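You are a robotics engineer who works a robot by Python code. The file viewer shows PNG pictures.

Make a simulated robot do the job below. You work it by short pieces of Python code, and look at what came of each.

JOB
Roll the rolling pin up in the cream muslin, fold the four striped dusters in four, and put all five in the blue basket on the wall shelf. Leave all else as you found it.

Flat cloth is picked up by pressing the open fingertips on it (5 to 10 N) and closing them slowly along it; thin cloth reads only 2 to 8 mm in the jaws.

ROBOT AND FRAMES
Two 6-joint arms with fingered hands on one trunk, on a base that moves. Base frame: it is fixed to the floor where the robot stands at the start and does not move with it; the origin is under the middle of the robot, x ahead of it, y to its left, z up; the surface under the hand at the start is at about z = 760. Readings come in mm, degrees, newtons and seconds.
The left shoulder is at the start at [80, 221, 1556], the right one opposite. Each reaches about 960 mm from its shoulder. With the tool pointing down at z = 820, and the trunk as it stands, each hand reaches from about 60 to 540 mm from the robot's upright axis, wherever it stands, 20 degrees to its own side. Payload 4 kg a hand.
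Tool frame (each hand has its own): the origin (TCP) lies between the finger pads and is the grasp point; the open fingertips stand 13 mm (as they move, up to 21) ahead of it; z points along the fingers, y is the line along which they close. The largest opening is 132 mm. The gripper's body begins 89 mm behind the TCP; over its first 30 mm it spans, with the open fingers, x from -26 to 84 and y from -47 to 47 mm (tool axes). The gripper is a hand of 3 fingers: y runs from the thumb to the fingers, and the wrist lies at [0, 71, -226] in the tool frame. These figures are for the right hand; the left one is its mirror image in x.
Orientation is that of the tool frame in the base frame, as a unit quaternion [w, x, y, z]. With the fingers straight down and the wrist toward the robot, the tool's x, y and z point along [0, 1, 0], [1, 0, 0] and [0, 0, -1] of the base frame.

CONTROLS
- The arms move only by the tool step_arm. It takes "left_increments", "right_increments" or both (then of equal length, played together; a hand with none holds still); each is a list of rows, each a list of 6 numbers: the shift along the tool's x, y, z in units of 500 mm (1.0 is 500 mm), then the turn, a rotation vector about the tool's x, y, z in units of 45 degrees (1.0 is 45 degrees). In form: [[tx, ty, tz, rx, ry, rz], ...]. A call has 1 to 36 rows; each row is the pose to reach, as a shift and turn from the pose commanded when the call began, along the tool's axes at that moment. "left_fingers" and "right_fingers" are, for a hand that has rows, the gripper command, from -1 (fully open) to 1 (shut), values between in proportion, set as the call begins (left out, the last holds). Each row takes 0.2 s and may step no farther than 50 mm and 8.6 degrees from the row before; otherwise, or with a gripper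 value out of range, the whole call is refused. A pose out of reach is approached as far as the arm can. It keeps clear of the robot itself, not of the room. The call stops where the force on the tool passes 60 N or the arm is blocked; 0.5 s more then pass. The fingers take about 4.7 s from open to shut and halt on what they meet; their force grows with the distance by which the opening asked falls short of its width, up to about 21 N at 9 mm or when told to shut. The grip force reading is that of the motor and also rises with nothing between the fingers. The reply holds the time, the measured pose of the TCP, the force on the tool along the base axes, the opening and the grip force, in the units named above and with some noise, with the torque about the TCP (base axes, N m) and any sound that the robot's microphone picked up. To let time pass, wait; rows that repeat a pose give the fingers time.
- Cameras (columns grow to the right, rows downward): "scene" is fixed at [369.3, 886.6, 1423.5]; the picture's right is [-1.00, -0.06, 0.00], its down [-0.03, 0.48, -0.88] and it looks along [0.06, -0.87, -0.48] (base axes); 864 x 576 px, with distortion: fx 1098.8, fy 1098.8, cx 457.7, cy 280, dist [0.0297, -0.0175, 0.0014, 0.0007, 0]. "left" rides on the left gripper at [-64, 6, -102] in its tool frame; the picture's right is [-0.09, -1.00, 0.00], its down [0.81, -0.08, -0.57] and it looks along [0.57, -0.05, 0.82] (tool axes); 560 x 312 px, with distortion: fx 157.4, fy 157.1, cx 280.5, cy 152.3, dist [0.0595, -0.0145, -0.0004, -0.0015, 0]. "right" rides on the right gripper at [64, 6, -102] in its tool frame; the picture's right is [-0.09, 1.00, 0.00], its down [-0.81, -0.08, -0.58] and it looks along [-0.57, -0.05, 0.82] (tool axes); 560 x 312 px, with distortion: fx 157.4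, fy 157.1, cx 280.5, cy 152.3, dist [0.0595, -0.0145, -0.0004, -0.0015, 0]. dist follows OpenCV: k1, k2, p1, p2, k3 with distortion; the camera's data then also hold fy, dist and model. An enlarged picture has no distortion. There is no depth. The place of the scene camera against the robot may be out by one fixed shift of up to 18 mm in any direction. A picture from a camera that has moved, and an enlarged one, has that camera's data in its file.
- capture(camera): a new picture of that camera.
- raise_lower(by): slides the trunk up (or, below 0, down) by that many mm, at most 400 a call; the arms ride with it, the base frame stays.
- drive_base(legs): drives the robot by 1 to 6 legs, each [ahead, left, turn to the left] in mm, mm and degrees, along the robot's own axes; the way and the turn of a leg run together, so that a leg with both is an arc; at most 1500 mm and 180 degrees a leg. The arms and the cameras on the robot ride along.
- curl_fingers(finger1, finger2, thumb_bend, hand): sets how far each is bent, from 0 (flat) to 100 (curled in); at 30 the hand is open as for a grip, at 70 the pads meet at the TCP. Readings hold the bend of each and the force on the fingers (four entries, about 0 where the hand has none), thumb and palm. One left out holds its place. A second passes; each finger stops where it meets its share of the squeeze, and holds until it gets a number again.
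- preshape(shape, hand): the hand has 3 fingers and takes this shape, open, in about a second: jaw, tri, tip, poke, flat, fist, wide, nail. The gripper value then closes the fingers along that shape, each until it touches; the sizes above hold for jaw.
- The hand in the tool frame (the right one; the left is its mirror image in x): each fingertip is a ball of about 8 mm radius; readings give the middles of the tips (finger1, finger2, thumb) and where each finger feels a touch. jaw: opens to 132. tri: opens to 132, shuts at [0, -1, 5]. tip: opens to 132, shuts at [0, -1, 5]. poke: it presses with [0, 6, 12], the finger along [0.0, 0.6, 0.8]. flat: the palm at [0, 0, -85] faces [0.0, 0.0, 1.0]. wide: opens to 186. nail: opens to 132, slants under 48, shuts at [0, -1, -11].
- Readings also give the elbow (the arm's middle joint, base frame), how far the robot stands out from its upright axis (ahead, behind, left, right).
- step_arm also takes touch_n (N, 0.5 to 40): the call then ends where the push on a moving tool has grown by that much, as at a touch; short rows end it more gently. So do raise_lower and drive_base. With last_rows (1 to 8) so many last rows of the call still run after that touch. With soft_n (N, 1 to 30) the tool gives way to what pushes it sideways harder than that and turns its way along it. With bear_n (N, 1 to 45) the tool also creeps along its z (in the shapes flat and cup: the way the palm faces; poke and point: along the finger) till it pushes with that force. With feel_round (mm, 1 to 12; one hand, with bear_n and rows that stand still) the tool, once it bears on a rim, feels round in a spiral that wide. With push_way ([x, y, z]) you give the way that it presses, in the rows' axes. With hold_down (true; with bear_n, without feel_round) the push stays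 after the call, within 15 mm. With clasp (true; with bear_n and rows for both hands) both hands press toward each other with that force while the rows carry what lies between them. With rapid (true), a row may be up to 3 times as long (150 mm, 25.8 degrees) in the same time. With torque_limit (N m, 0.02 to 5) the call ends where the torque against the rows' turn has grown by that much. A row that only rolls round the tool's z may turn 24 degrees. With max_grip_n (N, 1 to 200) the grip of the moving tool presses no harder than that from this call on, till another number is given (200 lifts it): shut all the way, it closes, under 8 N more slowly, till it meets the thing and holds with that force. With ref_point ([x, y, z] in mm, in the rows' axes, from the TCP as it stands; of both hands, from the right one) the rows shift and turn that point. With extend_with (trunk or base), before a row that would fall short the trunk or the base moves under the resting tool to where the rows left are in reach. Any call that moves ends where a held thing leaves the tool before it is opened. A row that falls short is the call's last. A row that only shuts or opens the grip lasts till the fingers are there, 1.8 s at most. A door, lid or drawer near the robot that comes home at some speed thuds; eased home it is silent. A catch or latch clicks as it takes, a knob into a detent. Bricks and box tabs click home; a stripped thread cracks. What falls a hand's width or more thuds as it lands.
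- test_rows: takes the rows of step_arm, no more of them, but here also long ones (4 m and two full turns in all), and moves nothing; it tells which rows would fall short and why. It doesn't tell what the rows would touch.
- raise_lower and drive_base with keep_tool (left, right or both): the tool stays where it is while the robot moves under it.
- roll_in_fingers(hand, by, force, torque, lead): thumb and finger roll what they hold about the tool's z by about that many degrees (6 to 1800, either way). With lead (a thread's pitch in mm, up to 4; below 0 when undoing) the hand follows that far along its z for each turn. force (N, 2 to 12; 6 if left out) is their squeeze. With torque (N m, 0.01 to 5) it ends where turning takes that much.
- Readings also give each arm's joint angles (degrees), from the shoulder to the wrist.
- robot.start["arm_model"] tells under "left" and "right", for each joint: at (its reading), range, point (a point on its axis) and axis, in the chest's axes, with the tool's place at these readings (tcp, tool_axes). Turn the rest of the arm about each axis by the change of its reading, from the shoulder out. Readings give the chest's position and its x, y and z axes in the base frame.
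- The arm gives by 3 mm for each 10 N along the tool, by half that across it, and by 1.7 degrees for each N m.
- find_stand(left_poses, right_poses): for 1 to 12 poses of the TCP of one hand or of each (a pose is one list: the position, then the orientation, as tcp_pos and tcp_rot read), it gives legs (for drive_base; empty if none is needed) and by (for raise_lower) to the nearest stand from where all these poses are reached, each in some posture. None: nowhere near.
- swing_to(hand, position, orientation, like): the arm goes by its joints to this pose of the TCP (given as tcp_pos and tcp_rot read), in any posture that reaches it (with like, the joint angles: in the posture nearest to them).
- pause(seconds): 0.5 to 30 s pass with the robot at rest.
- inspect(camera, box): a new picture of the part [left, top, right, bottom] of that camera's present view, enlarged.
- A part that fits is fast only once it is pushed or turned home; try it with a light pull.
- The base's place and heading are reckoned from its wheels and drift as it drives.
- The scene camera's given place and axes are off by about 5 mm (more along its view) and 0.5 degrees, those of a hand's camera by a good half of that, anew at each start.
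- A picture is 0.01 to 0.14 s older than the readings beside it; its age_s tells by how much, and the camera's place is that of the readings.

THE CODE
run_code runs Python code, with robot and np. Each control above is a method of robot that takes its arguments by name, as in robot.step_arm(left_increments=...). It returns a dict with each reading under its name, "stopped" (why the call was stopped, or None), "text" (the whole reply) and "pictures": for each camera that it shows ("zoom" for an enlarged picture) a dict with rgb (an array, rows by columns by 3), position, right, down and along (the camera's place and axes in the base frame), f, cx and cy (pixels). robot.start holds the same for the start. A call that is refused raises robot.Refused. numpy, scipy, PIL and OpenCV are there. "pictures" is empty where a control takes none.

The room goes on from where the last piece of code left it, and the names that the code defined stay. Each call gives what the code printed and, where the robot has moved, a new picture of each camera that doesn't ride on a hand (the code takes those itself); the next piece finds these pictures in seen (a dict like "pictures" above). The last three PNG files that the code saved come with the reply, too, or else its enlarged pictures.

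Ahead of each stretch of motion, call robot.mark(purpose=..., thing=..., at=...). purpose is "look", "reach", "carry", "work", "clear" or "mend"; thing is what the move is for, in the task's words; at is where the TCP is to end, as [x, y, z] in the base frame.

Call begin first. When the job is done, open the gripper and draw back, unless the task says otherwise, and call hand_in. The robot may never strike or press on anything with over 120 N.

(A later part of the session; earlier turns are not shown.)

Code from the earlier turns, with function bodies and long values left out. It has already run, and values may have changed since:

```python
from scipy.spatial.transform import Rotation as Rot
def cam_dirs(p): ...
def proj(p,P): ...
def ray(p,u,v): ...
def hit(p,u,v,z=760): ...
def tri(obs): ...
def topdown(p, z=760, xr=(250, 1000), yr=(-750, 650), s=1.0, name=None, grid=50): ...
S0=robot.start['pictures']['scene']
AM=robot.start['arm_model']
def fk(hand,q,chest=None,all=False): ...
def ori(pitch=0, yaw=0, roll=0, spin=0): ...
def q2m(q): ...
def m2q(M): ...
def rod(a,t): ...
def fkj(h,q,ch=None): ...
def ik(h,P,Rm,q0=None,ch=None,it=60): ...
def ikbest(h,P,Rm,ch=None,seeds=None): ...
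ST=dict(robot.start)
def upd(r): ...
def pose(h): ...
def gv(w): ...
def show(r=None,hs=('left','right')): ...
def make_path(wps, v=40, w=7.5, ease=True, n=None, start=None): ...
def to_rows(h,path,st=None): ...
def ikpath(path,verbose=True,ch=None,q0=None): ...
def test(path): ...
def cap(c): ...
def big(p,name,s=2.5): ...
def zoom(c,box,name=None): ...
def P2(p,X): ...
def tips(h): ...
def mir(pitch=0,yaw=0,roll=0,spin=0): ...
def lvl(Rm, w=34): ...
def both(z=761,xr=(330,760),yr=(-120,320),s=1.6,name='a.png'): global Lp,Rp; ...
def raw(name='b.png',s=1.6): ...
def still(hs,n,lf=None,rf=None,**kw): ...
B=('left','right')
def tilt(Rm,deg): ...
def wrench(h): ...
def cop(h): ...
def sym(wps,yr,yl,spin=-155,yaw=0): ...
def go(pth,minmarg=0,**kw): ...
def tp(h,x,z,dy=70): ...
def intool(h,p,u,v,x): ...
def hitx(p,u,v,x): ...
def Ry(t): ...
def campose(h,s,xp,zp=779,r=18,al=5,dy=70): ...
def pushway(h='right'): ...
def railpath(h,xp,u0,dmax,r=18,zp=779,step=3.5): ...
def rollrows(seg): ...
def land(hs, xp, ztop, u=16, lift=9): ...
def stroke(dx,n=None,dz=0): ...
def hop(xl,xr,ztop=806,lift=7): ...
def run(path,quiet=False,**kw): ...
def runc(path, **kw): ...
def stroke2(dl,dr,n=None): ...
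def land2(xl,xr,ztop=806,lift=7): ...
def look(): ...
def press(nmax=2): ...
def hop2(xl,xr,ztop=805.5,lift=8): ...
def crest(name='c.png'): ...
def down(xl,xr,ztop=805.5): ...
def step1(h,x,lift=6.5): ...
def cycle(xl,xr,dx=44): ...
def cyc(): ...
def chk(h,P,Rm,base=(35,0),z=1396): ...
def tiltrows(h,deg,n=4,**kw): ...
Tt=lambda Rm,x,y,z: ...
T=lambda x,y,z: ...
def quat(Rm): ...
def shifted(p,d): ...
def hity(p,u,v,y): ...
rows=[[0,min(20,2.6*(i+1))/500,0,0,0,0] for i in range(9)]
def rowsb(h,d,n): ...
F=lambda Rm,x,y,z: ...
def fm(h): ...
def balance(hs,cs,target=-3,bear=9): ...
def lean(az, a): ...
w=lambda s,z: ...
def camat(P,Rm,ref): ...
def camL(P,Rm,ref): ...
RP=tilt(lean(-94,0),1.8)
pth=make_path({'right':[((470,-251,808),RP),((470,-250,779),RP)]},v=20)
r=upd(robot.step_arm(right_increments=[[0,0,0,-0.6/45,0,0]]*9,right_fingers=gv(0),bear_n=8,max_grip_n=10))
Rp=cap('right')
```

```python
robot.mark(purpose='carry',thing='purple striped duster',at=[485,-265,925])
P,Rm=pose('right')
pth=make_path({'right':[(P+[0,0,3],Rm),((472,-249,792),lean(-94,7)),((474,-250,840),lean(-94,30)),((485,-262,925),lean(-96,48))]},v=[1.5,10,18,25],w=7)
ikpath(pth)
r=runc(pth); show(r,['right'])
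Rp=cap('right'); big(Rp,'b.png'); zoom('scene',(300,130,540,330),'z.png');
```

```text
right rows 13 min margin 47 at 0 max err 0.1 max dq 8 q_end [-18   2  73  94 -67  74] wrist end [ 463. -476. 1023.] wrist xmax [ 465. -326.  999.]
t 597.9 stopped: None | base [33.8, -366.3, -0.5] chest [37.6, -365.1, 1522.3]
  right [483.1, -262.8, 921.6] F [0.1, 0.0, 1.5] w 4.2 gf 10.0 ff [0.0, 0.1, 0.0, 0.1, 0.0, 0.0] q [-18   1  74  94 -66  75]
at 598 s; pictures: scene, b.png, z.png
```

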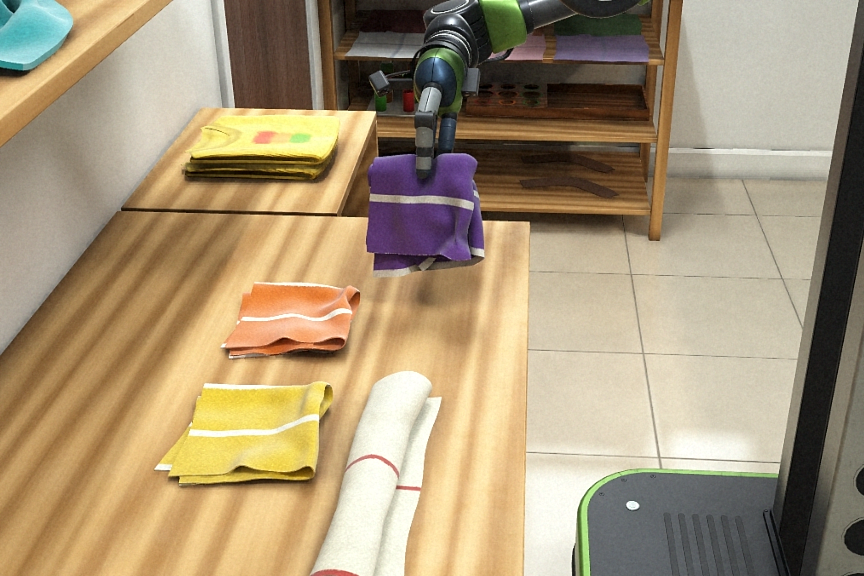

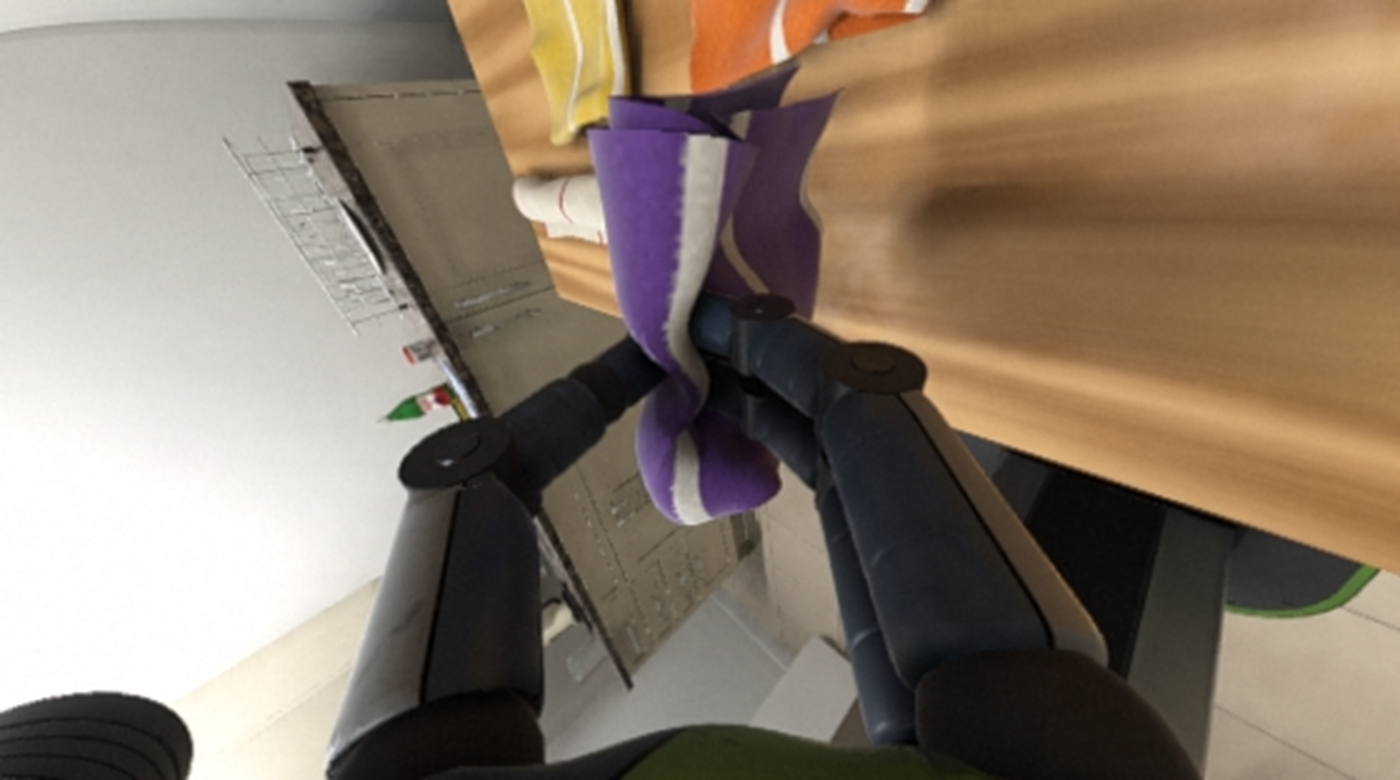

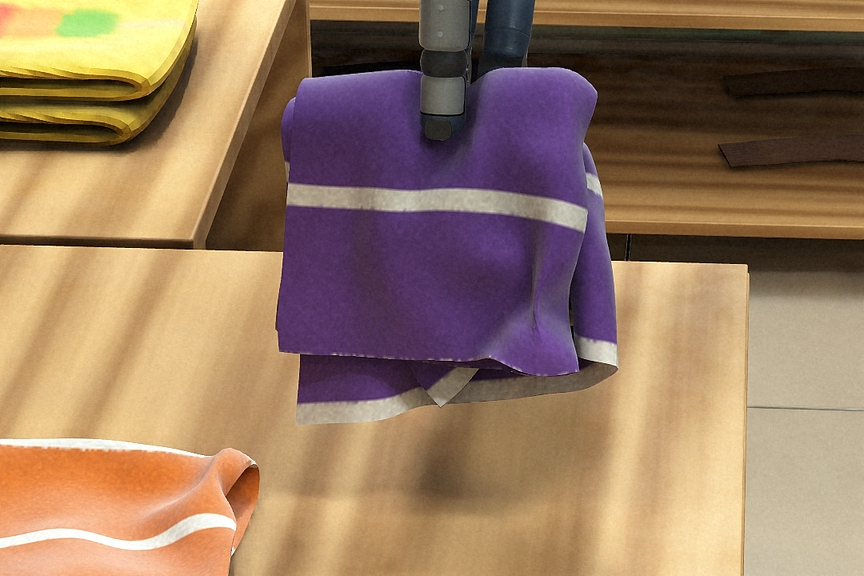

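```python
pz=zoom('scene',(355,195,499,291),'z.png'); zoom('right',(225,15,345,130),'a.png')
for n,(u,v) in dict(flap=(442,405),L4=(298,422),L1=(280,350),near4=(617,365),near1=(578,372)).items():
    uu=270+u*(300/864); vv=130+v*(200/576)
    print(n,[np.round(hity(S0,uu,vv,y)) for y in (-200,-230)])
Lp=cap('left'); u=proj(Lp,np.array([[485,-230,860.]]))[0]; print(u); zoom('left',(u[0]-45,u[1]-25,u[0]+45,u[1]+25),'b.png');
```

```text
flap [array([ 477., -200.,  835.]), array([ 480., -230.,  818.])]
L4 [array([ 534., -200.,  825.]), array([ 539., -230.,  809.])]
L1 [array([ 540., -200.,  857.]), array([ 545., -230.,  841.])]
near4 [array([ 409., -200.,  855.]), array([ 410., -230.,  839.])]
near1 [array([ 424., -200.,  851.]), array([ 425., -230.,  835.])]
[296.81772706 253.65859913]
at 598 s; pictures: z.png, a.png, b.png
```

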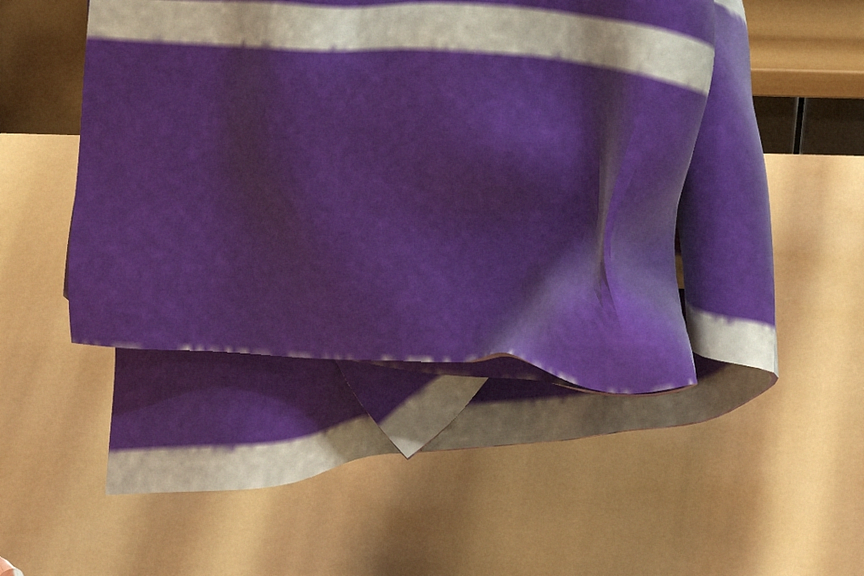

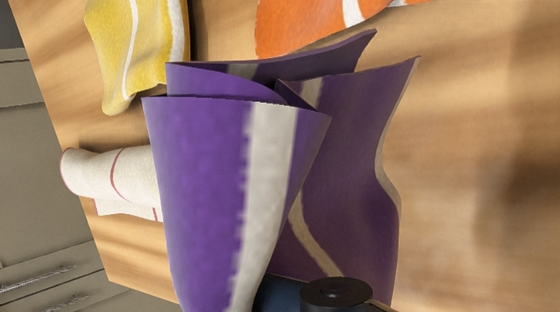

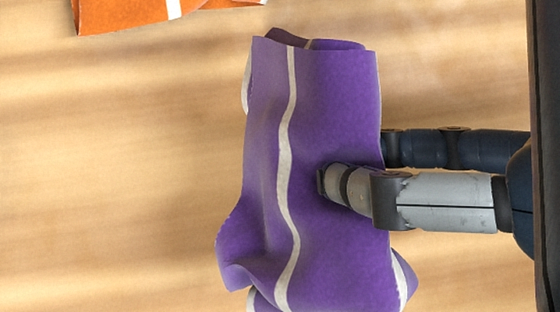

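```python
RT=Rot.from_euler('y',42,degrees=True).as_matrix()@lean(-92,35)
pth=make_path({'right':[((470,-265,950),RT)]},v=25,w=8)
ikpath(pth)
robot.mark(purpose='mend',thing='purple striped duster',at=[470,-265,950])
r=go(pth)
zoom('scene',(320,110,560,290),'z.png'); Rp=cap('right'); big(Rp,'b.png')
```

```text
right rows 8 min margin 35 at 7 max err 0.0 max dq 9 q_end [-17  17  60  80 -80 122] wrist end [ 562. -452. 1062.] wrist xmax [ 562. -452. 1062.]
t 600.6 stopped: None | base [33.8, -366.3, -0.5] chest [38.0, -365.1, 1522.3]
  right [470.3, -264.4, 949.9] F [-1.3, 0.7, 1.1] w 4.0 gf 10.0 ff [0.0, 0.0, 0.1, 0.1, 0.1, 0.1] q [-17  16  62  80 -80 122]
at 601 s; pictures: scene, z.png, b.png
```

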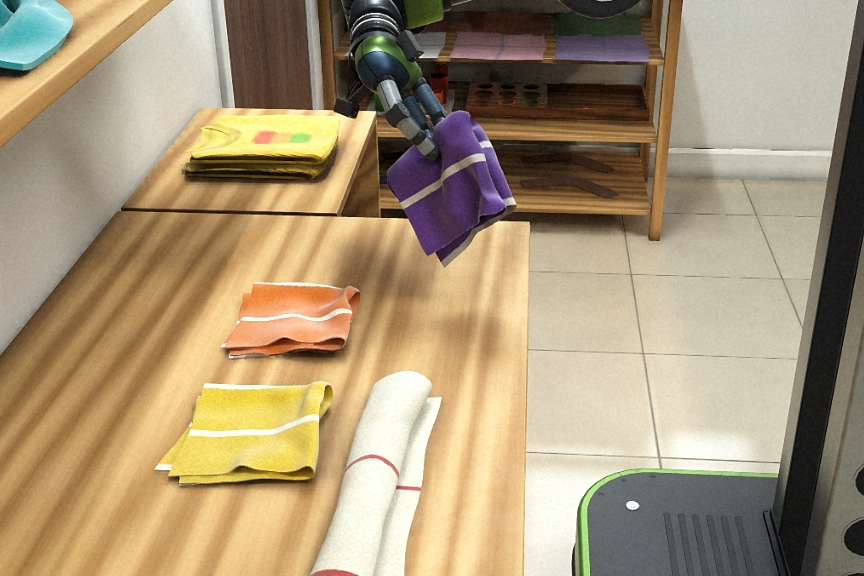

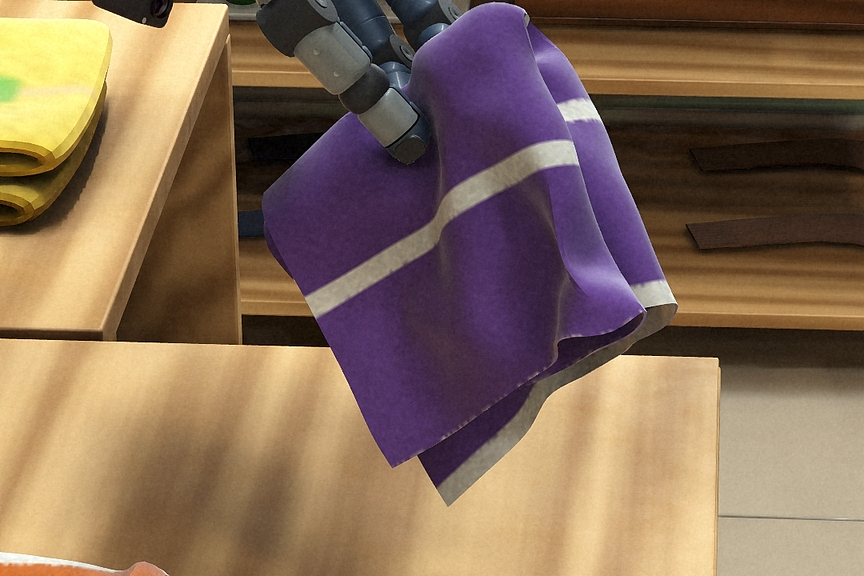

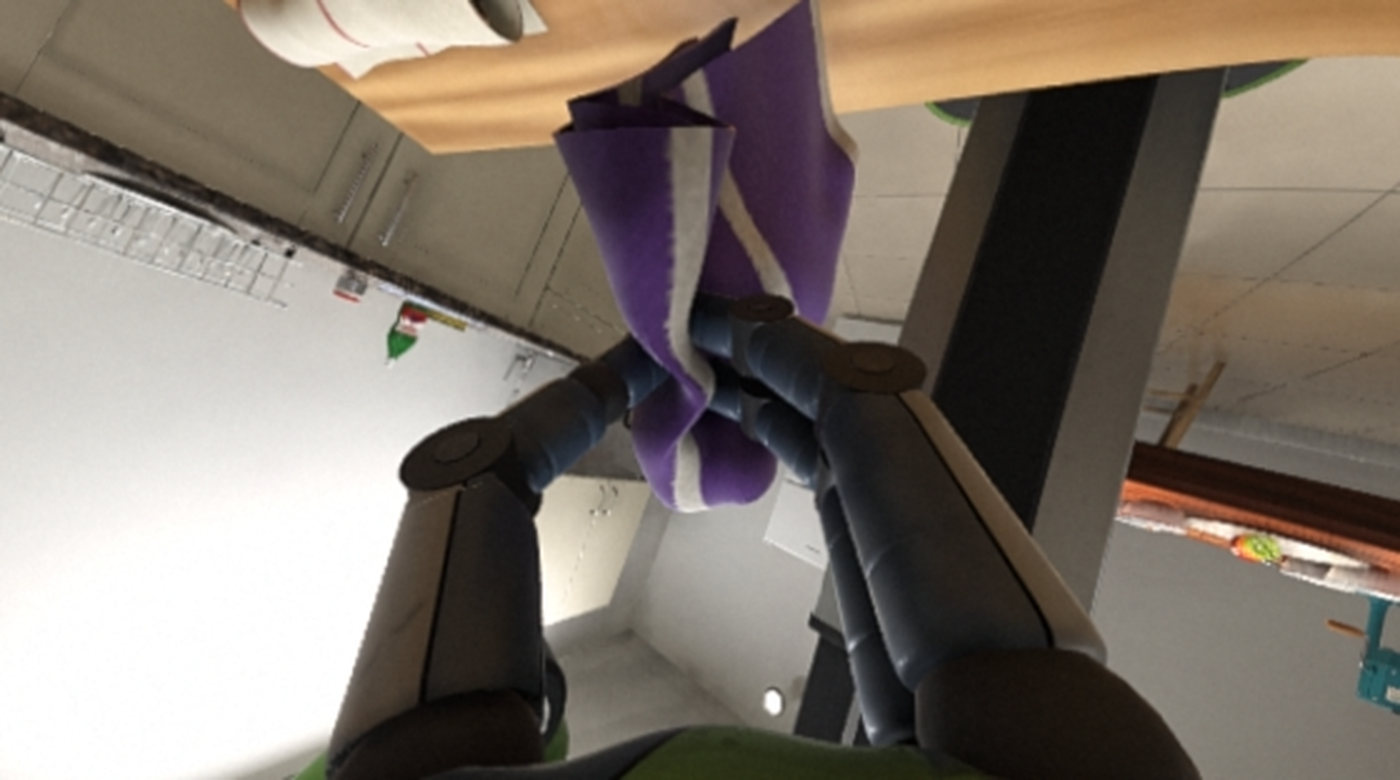

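```python
zoom('right',(220,0,340,68),'a.png'); Lp=cap('left'); u=proj(Lp,np.array([[460,-230,860.]]))[0]; print(u); zoom('left',(u[0]-45,u[1]-25,u[0]+45,u[1]+25),'b.png'); zoom('scene',(390,190,534,286),'z.png');
```

```text
[298.14598361 262.37792125]
at 601 s; pictures: a.png, b.png, z.png
```

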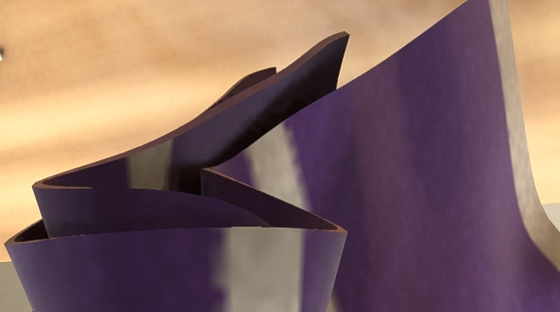

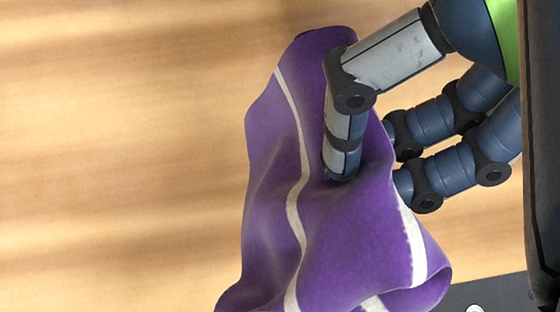

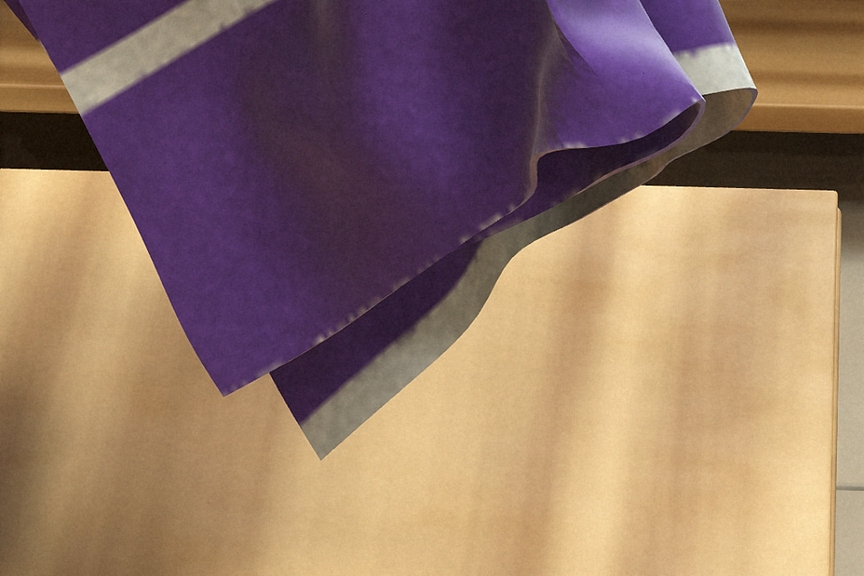

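```python
robot.mark(purpose='carry',thing='purple striped duster',at=[520,-280,1030])
pth=make_path({'right':[((520,-280,1030),lean(-100,45))]},v=25,w=7)
ikpath(pth)
r=go(pth)
zoom('scene',(290,40,506,184),'z.png'); zoom('right',(220,10,350,130),'a.png');Lp=cap('left'); u=proj(Lp,np.array([[520,-240,980.]]))[0]; print(u); zoom('left',(u[0]-55,u[1]-40,u[0]+55,u[1]+40),'b.png');
```

```text
right rows 9 min margin 36 at 0 max err 0.0 max dq 6 q_end [-16   1  94  82 -66  98] wrist end [ 484. -486. 1139.] wrist xmax [ 559. -454. 1068.]
t 603.5 stopped: None | base [33.8, -366.3, -0.5] chest [37.5, -365.2, 1522.3]
  right [519.9, -280.7, 1030.2] F [0.7, 0.3, 1.4] w 4.0 gf 10.3 ff [0.1, 0.1, 0.1, 0.2, 0.1, 0.0] q [-16   0  95  82 -66  98]
[305.0076323  245.32818392]
at 604 s; pictures: scene, z.png, a.png, b.png
```

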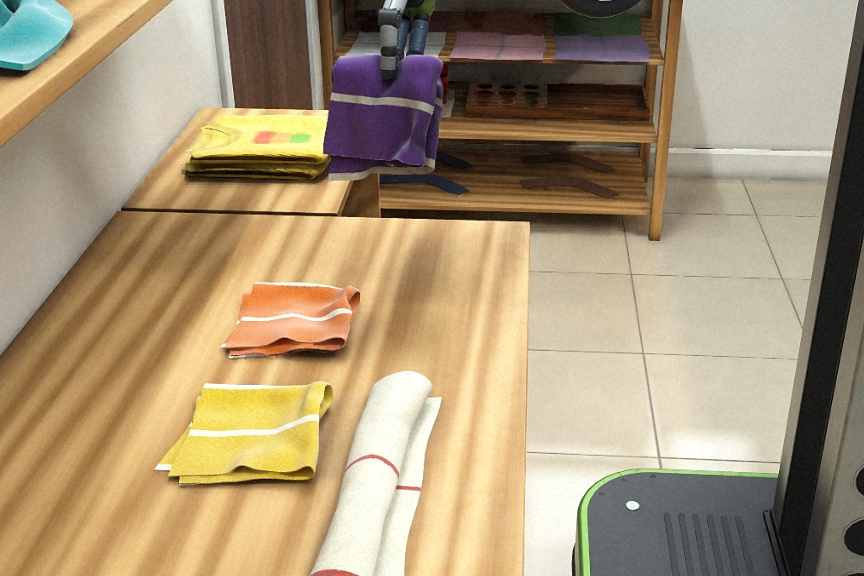

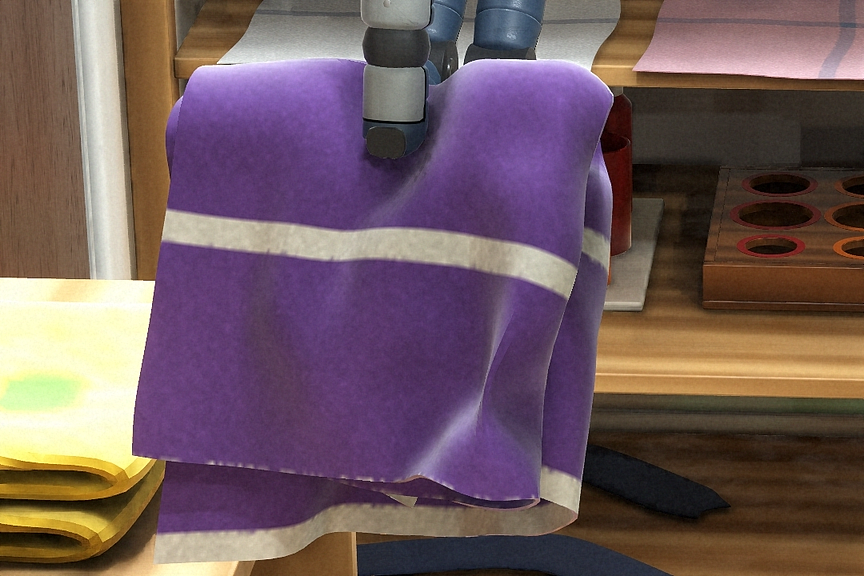

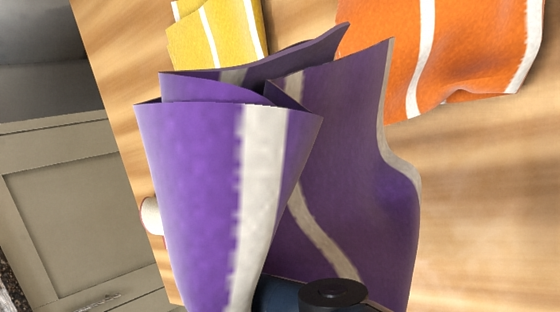

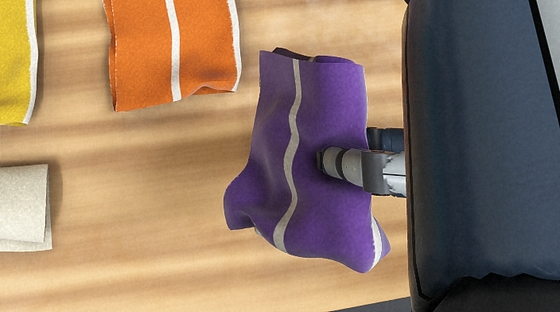

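```python
RT=Rot.from_euler('y',58,degrees=True).as_matrix()@lean(-92,28)
PT=np.array([440,-265,985.])
pth=make_path({'right':[(PT,RT)]},v=25,w=8)
ikpath(pth)
robot.mark(purpose='mend',thing='purple striped duster',at=PT.tolist())
r=go(pth,quiet=True)
zoom('scene',(340,70,580,250),'a.png')
P,Rm=pose('right')
rows=[]
for k,(dy,dz) in enumerate([(30,10),(-30,-10),(35,10),(-35,-10),(35,10),(-30,-10),(0,0),(0,0)]):
    rows.append(list(Rm.T@np.array([0,dy,dz])/500)+[0,0,0])
r=upd(robot.step_arm(right_increments=rows,rapid=True)); show(r,['right'])
zoom('scene',(340,70,580,250),'z.png'); Rp=cap('right'); big(Rp,'b.png')
```

```text
Traceback (most recent call last):
  File "code213", line 4, in <module>
    ikpath(pth)
    ~~~~~~^^^^^
  File "code8", line 51, in ikpath
    qn,e,m=ik(h,p,r,q,ch); dq=max(dq,np.abs(qn-q).max()); q=qn; ms.append(m);es.append(e);W.append(fkj(h,q,ch)[2][5])
           ~~^^^^^^^^^^^^
  File "code5", line 28, in ik
    p,r,Ps,As=fkj(h,q,ch)
              ~~~^^^^^^^^
  File "code5", line 20, in fkj
    P.append(Rm@PT[h][i]+t);A.append(Rm@AX[h][i])
                ~~^^^
IndexError: only integers, slices (`:`), ellipsis (`...`), numpy.newaxis (`None`) and integer or boolean arrays are valid indices
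at 604 s; pictures: none, as the robot has not moved
```

```python
PT={h:np.array(AM[h]['point']) for h in AM}
Rtip=Rot.from_euler('y',58,degrees=True).as_matrix()@lean(-92,28)
Ptip=np.array([440,-265,985.])
pth=make_path({'right':[(Ptip,Rtip)]},v=25,w=8)
ikpath(pth)
robot.mark(purpose='mend',thing='purple striped duster',at=Ptip.tolist())
r=go(pth,quiet=True)
zoom('scene',(340,70,580,250),'a.png')
P,Rm=pose('right')
rows=[]
for k,(dy,dz) in enumerate([(30,10),(-30,-10),(35,10),(-35,-10),(35,10),(-30,-10),(0,0),(0,0)]):
    rows.append([float(v) for v in Rm.T@np.array([0,dy,dz])/500]+[0,0,0])
r=upd(robot.step_arm(right_increments=rows,rapid=True)); show(r,['right'])
zoom('scene',(340,70,580,250),'z.png'); Rp=cap('right'); big(Rp,'b.png')
```

```text
right rows 10 min margin 28 at 9 max err 0.0 max dq 7 q_end [-19  20  58  77 -87 139] wrist end [ 578. -433. 1078.] wrist xmax [ 578. -433. 1078.]
t 608.7 stopped: None | base [33.8, -366.3, -0.5] chest [38.3, -364.3, 1522.3]
  right [440.0, -263.9, 984.4] F [-2.1, -0.1, 0.9] w 3.9 gf 9.7 ff [0.1, 0.0, 0.0, 0.0, 0.0, 0.0] q [-19  19  60  77 -87 140]
at 609 s; pictures: scene, a.png, z.png, b.png
```

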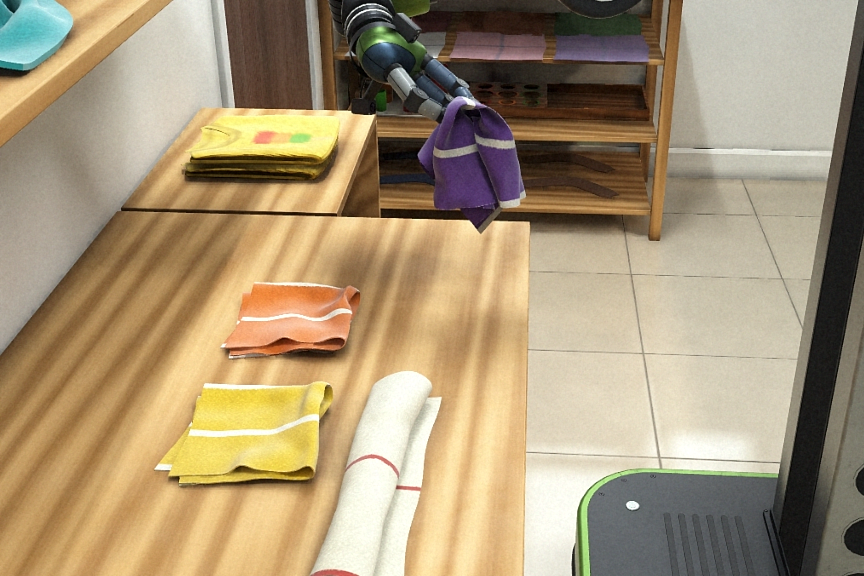

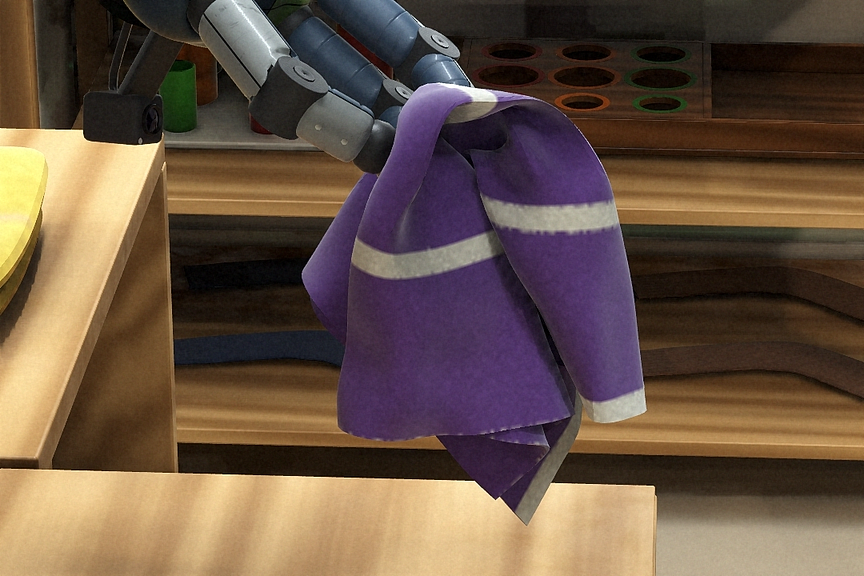

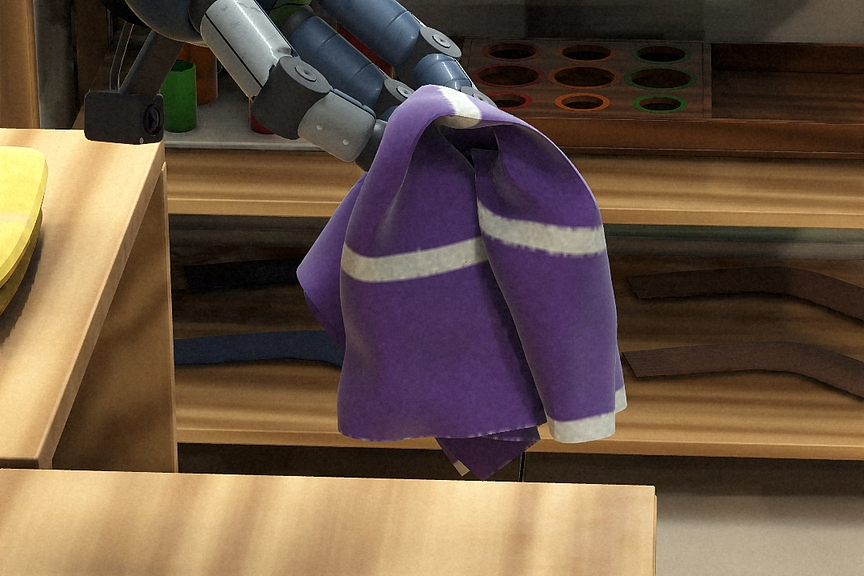

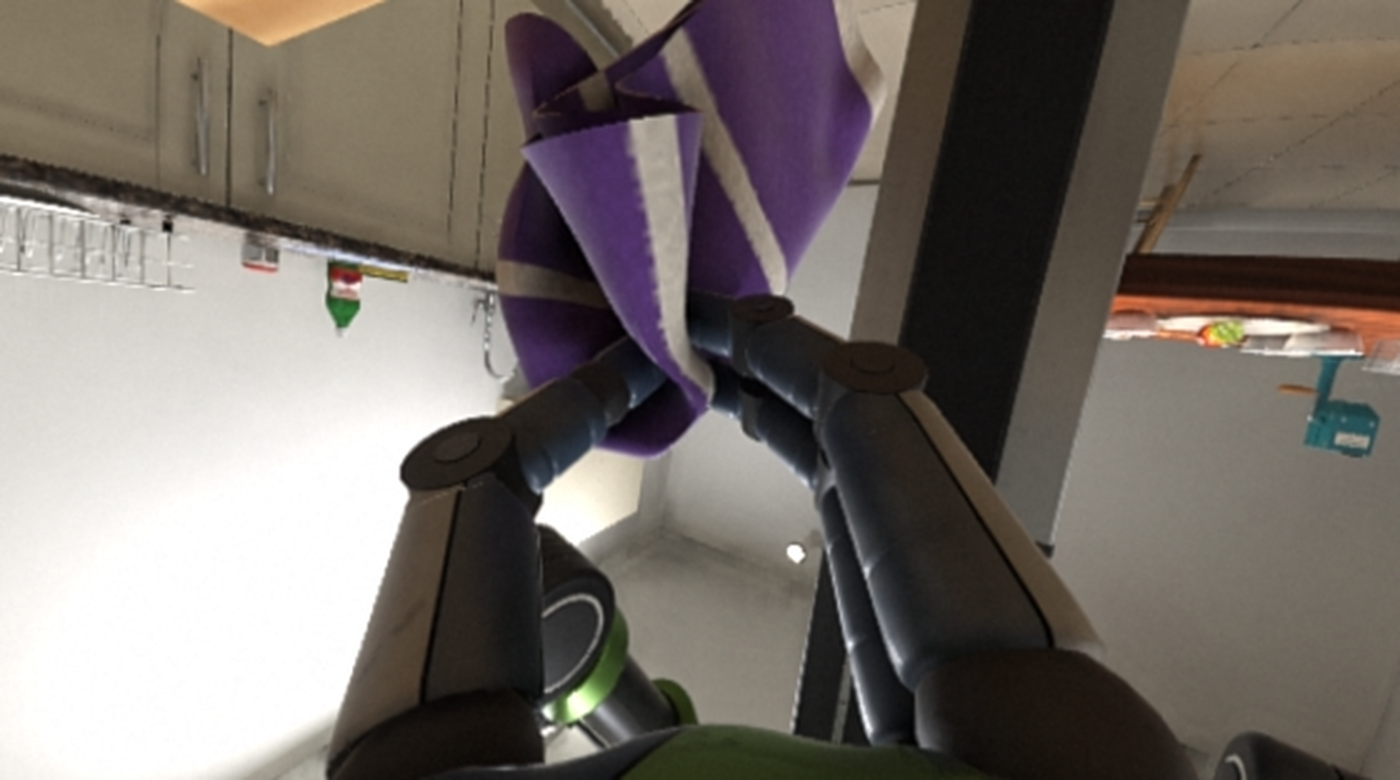

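```python
Rb=Rot.from_euler('y',-12,degrees=True).as_matrix()@lean(-95,48)
pth=make_path({'right':[((515,-278,1020),Rb)]},v=25,w=8)
ikpath(pth)
robot.mark(purpose='mend',thing='purple striped duster',at=[515,-278,1020])
r=go(pth)
zoom('scene',(280,40,520,200),'z.png'); zoom('right',(200,10,380,210),'a.png');Lp=cap('left'); u=proj(Lp,np.array([[520,-240,980.]]))[0]; zoom('left',(u[0]-55,u[1]-40,u[0]+55,u[1]+40),'b.png');
```

```text
right rows 12 min margin 28 at 0 max err 0.0 max dq 8 q_end [-15  -1  91  89 -70  79] wrist end [ 476. -492. 1112.] wrist xmax [ 575. -435. 1082.]
t 612.3 stopped: None | base [33.8, -366.3, -0.5] chest [37.6, -365.2, 1522.3]
  right [515.1, -278.9, 1020.4] F [-0.1, 0.1, 2.0] w 3.8 gf 10.6 ff [0.0, 0.0, 0.0, 0.0, 0.1, 0.0] q [-15  -1  92  89 -70  79]
at 613 s; pictures: scene, z.png, a.png, b.png
```

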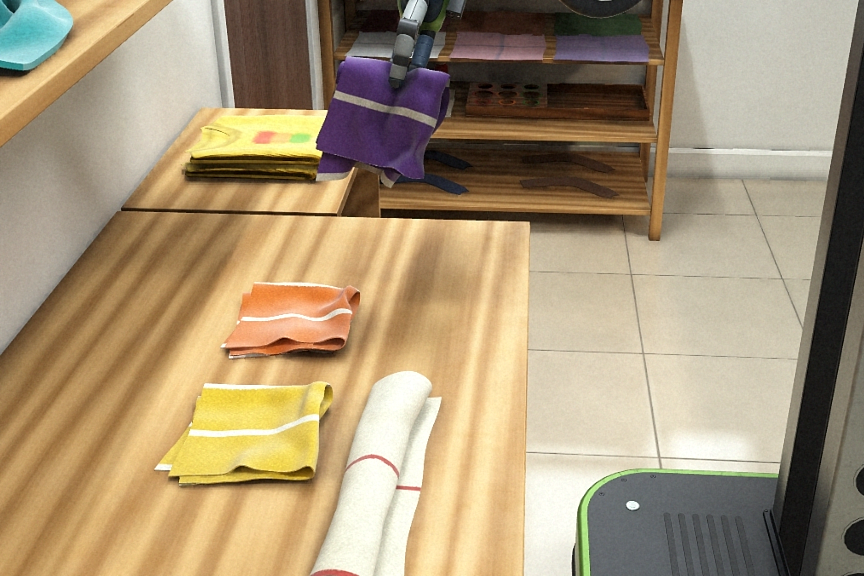

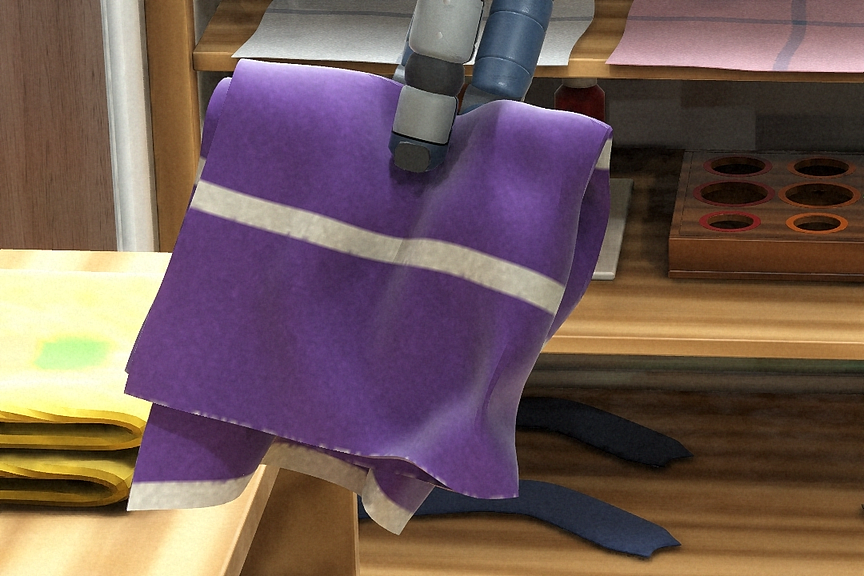

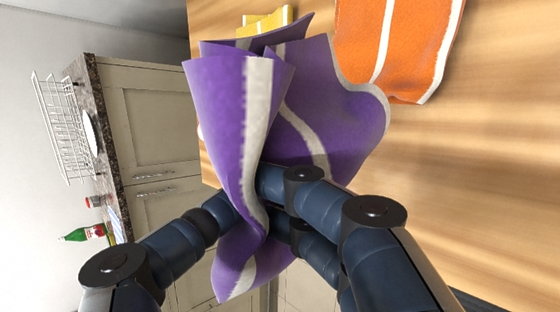

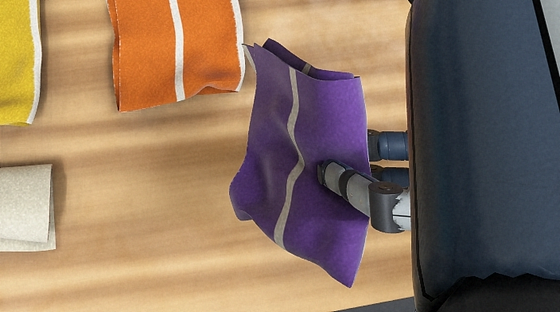

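```python
robot.mark(purpose='mend',thing='purple striped duster',at=[468,-312,797])
pth=make_path({'right':[((472,-185,935),lean(-90,46)),((468,-185,893),lean(-90,46)),((468,-235,845),lean(-90,44)),((468,-285,810),lean(-90,40)),((468,-312,796),lean(-90,38))]},v=[32,20,16,16,14],w=6)
ikpath(pth)
r=go(pth)
zoom('scene',(340,215,530,342),'z.png'); zoom('right',(170,10,370,200),'a.png');Lp=cap('left'); u=proj(Lp,np.array([[468,-250,780.]]))[0]; zoom('left',(u[0]-46,u[1]-26,u[0]+46,u[1]+26),'b.png');
```

```text
right rows 19 min margin 40 at 18 max err 0.0 max dq 6 q_end [-13  12  42  88 -73  55] wrist end [ 468. -507.  930.] wrist xmax [ 473. -480. 1107.]
t 617.3 stopped: None | base [33.8, -366.3, -0.5] chest [37.7, -365.2, 1522.3]
  right [466.8, -311.6, 795.8] F [0.0, 0.4, 1.1] w 3.8 gf 9.7 ff [0.0, 0.1, 0.1, 0.0, 0.1, 0.0] q [-13  11  44  88 -73  56]
at 617 s; pictures: scene, z.png, a.png, b.png
```

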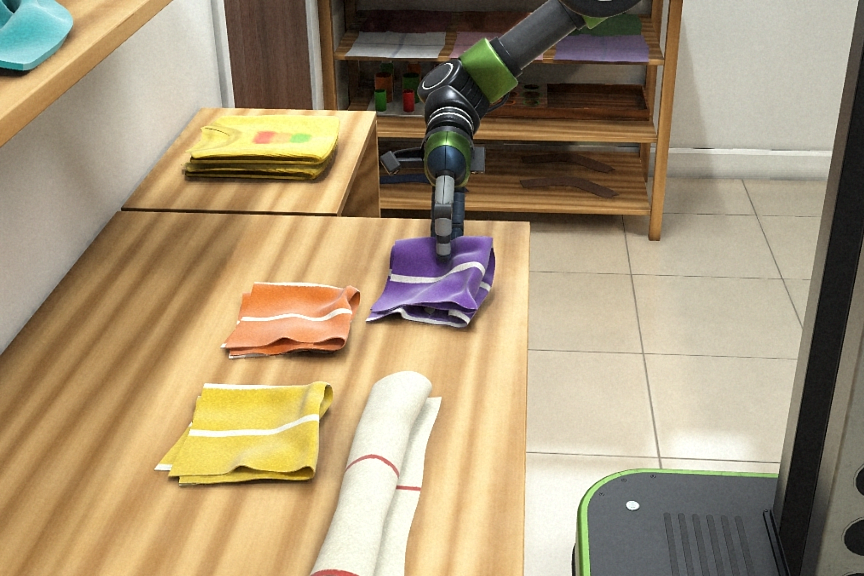

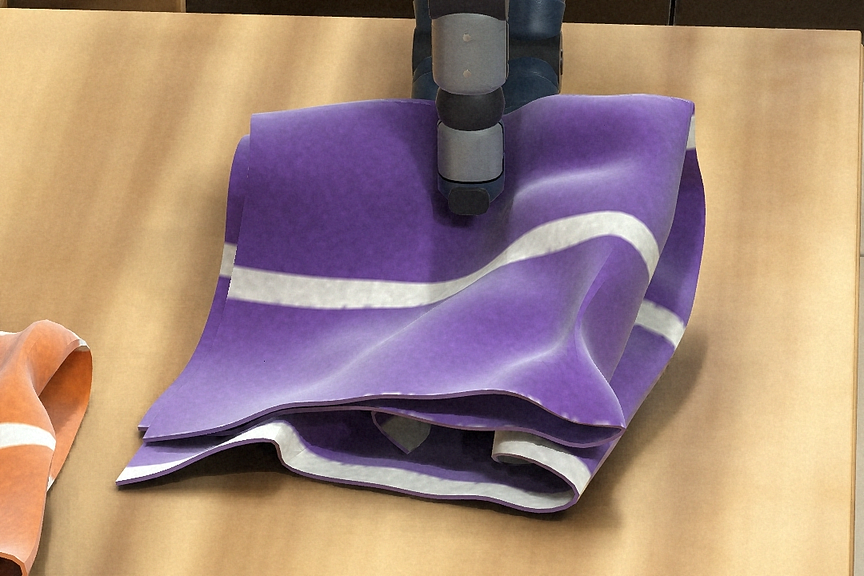

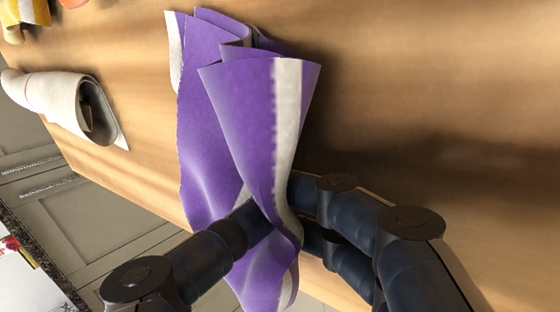

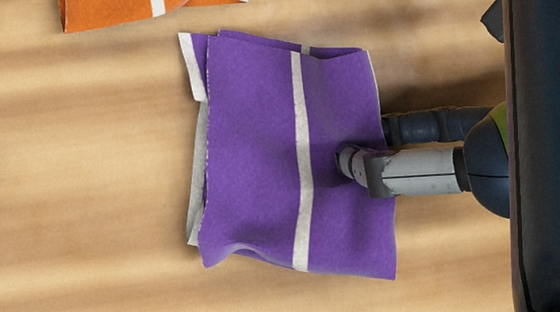

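```python
robot.mark(purpose='mend',thing='purple striped duster',at=[495,-165,825])
r=still(['right'],3,rf=26)
pth=make_path({'right':[((467,-335,812),lean(-90,38)),((480,-325,870),lean(-90,18)),((492,-290,915),lean(-90,-8))]},v=[14,28,30],w=8)
ikpath(pth)
r=runc(pth)
r=upd(robot.drive_base(legs=[[0,115,0]]))
r=upd(robot.raise_lower(by=-75)); show(r)
Rp=cap('right'); big(Rp,'b.png'); topdown(Rp,780,(360,620),(-380,-120),3,'a.png'); pzA=zoom('scene',(350,235,510,342),'z.png');
```

```text
t 618.7 stopped: None | base [33.8, -366.3, -0.5] chest [37.8, -365.2, 1522.3]
  right [467.1, -311.7, 795.9] F [0.0, 0.5, 1.2] w 25.6 gf 0.1 ff [0.0, 0.0, 0.1, 0.1, 0.0, 0.0] q [-13  11  44  88 -73  56]
right rows 10 min margin 39 at 2 max err 0.1 max dq 13 q_end [-35  12  81  27 -76 122] wrist end [ 492. -329. 1148.] wrist xmax [ 492. -329. 1148.]
t 624.9 stopped: None | base [37.8, -256.0, -0.7] chest [39.5, -252.3, 1447.3]
  left [641.5, -37.5, 1335.6] F [0.0, -0.4, 2.3] w 3.8 gf 0.0 ff [0.0, 0.2, 0.0, 0.0, 0.0, 0.1] q [  17   28  134   65 -106   93]
  right [493.7, -178.0, 841.2] F [-0.3, 0.3, 0.5] w 25.6 gf 0.1 ff [0.0, 0.0, 0.0, 0.0, 0.0, 0.1] q [-35  12  83  26 -76 122]
at 625 s; pictures: scene, b.png, a.png, z.png
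```

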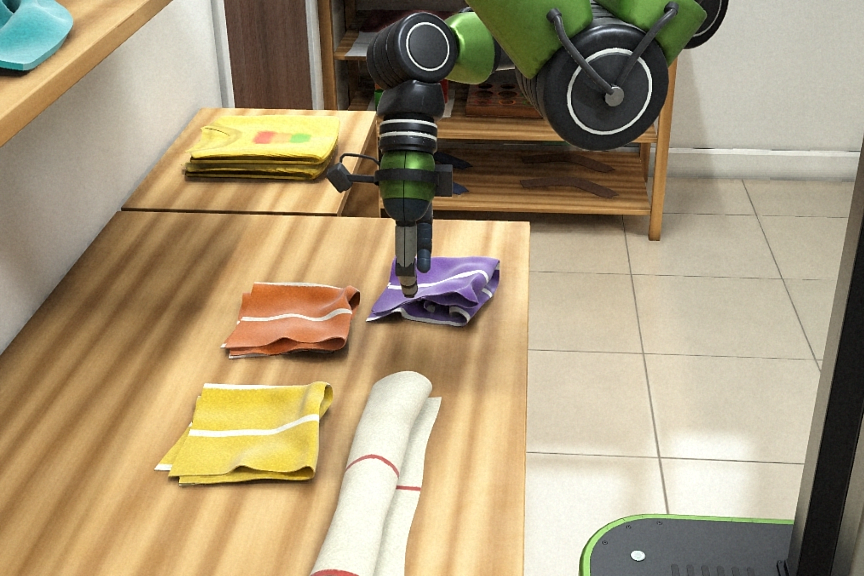

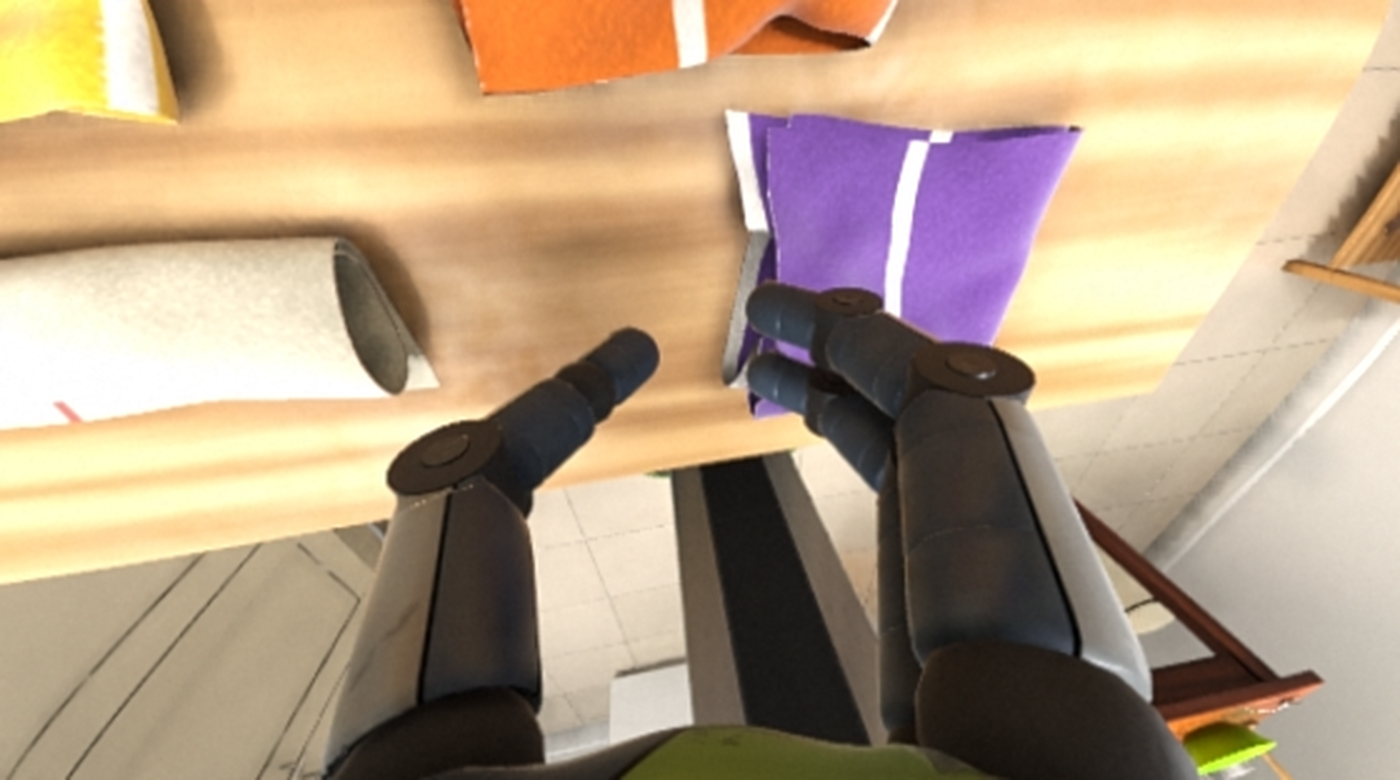

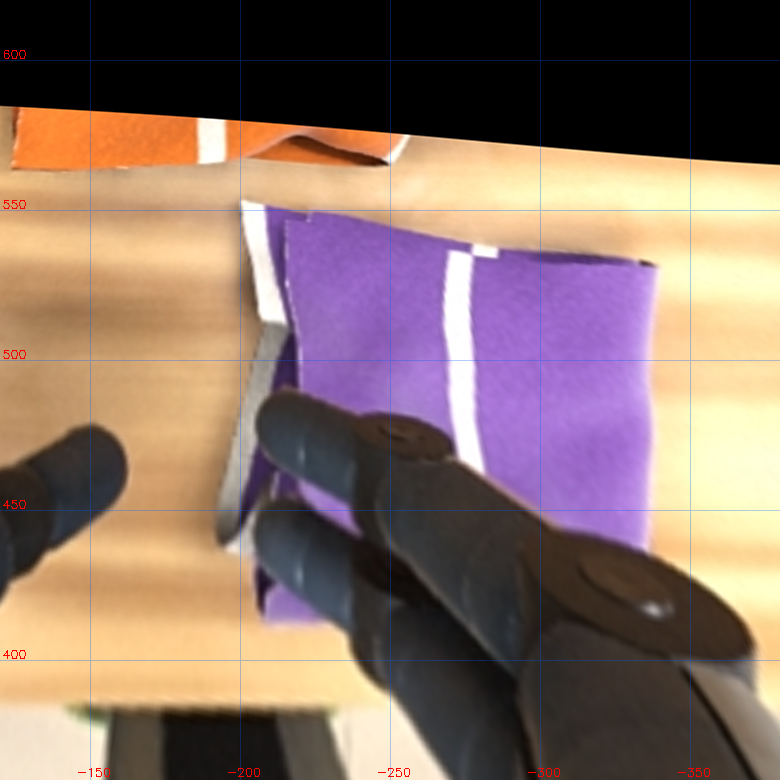

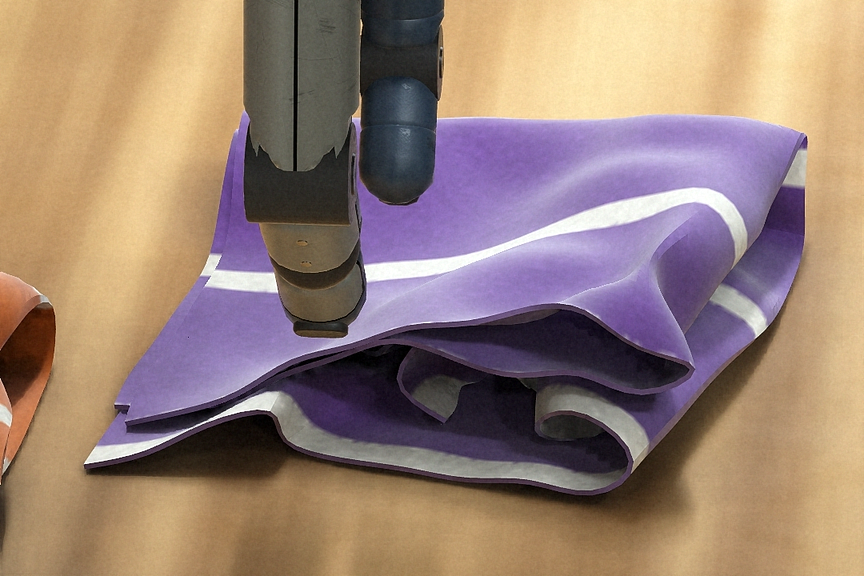

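```python
RI=lean(-90,-42)
pth=make_path({'right':[((497,-178,818),lean(-90,-32)),((499,-192,797),RI)]},v=20,w=7)
ikpath(pth)
robot.mark(purpose='mend',thing='purple striped duster',at=[499,-235,794])
r=go(pth,rf=32); print(tips('right').round(1))
Rp=cap('right'); big(Rp,'b.png'); pzB=zoom('scene',(350,235,510,342),'z.png');
```

```text
right rows 7 min margin 36 at 3 max err 0.0 max dq 10 q_end [-45  31  43  -1 -75 135] wrist end [ 499.  -94. 1012.] wrist xmax [ 499.  -94. 1012.]
t 626.9 stopped: None | base [37.8, -256.0, -0.7] chest [39.3, -251.7, 1447.4]
  right [499.0, -191.1, 796.2] F [-0.9, -0.3, -0.7] w 30.8 gf 0.1 ff [0.0, 0.0, 0.0, 0.0, 0.0, 0.0] q [-46  31  43  -2 -75 135]
[[ 511.8 -212.6  808.1]
 [ 487.3 -212.   808.8]
 [ 498.1 -175.6  776.7]]
at 627 s; pictures: scene, b.png, z.png
```

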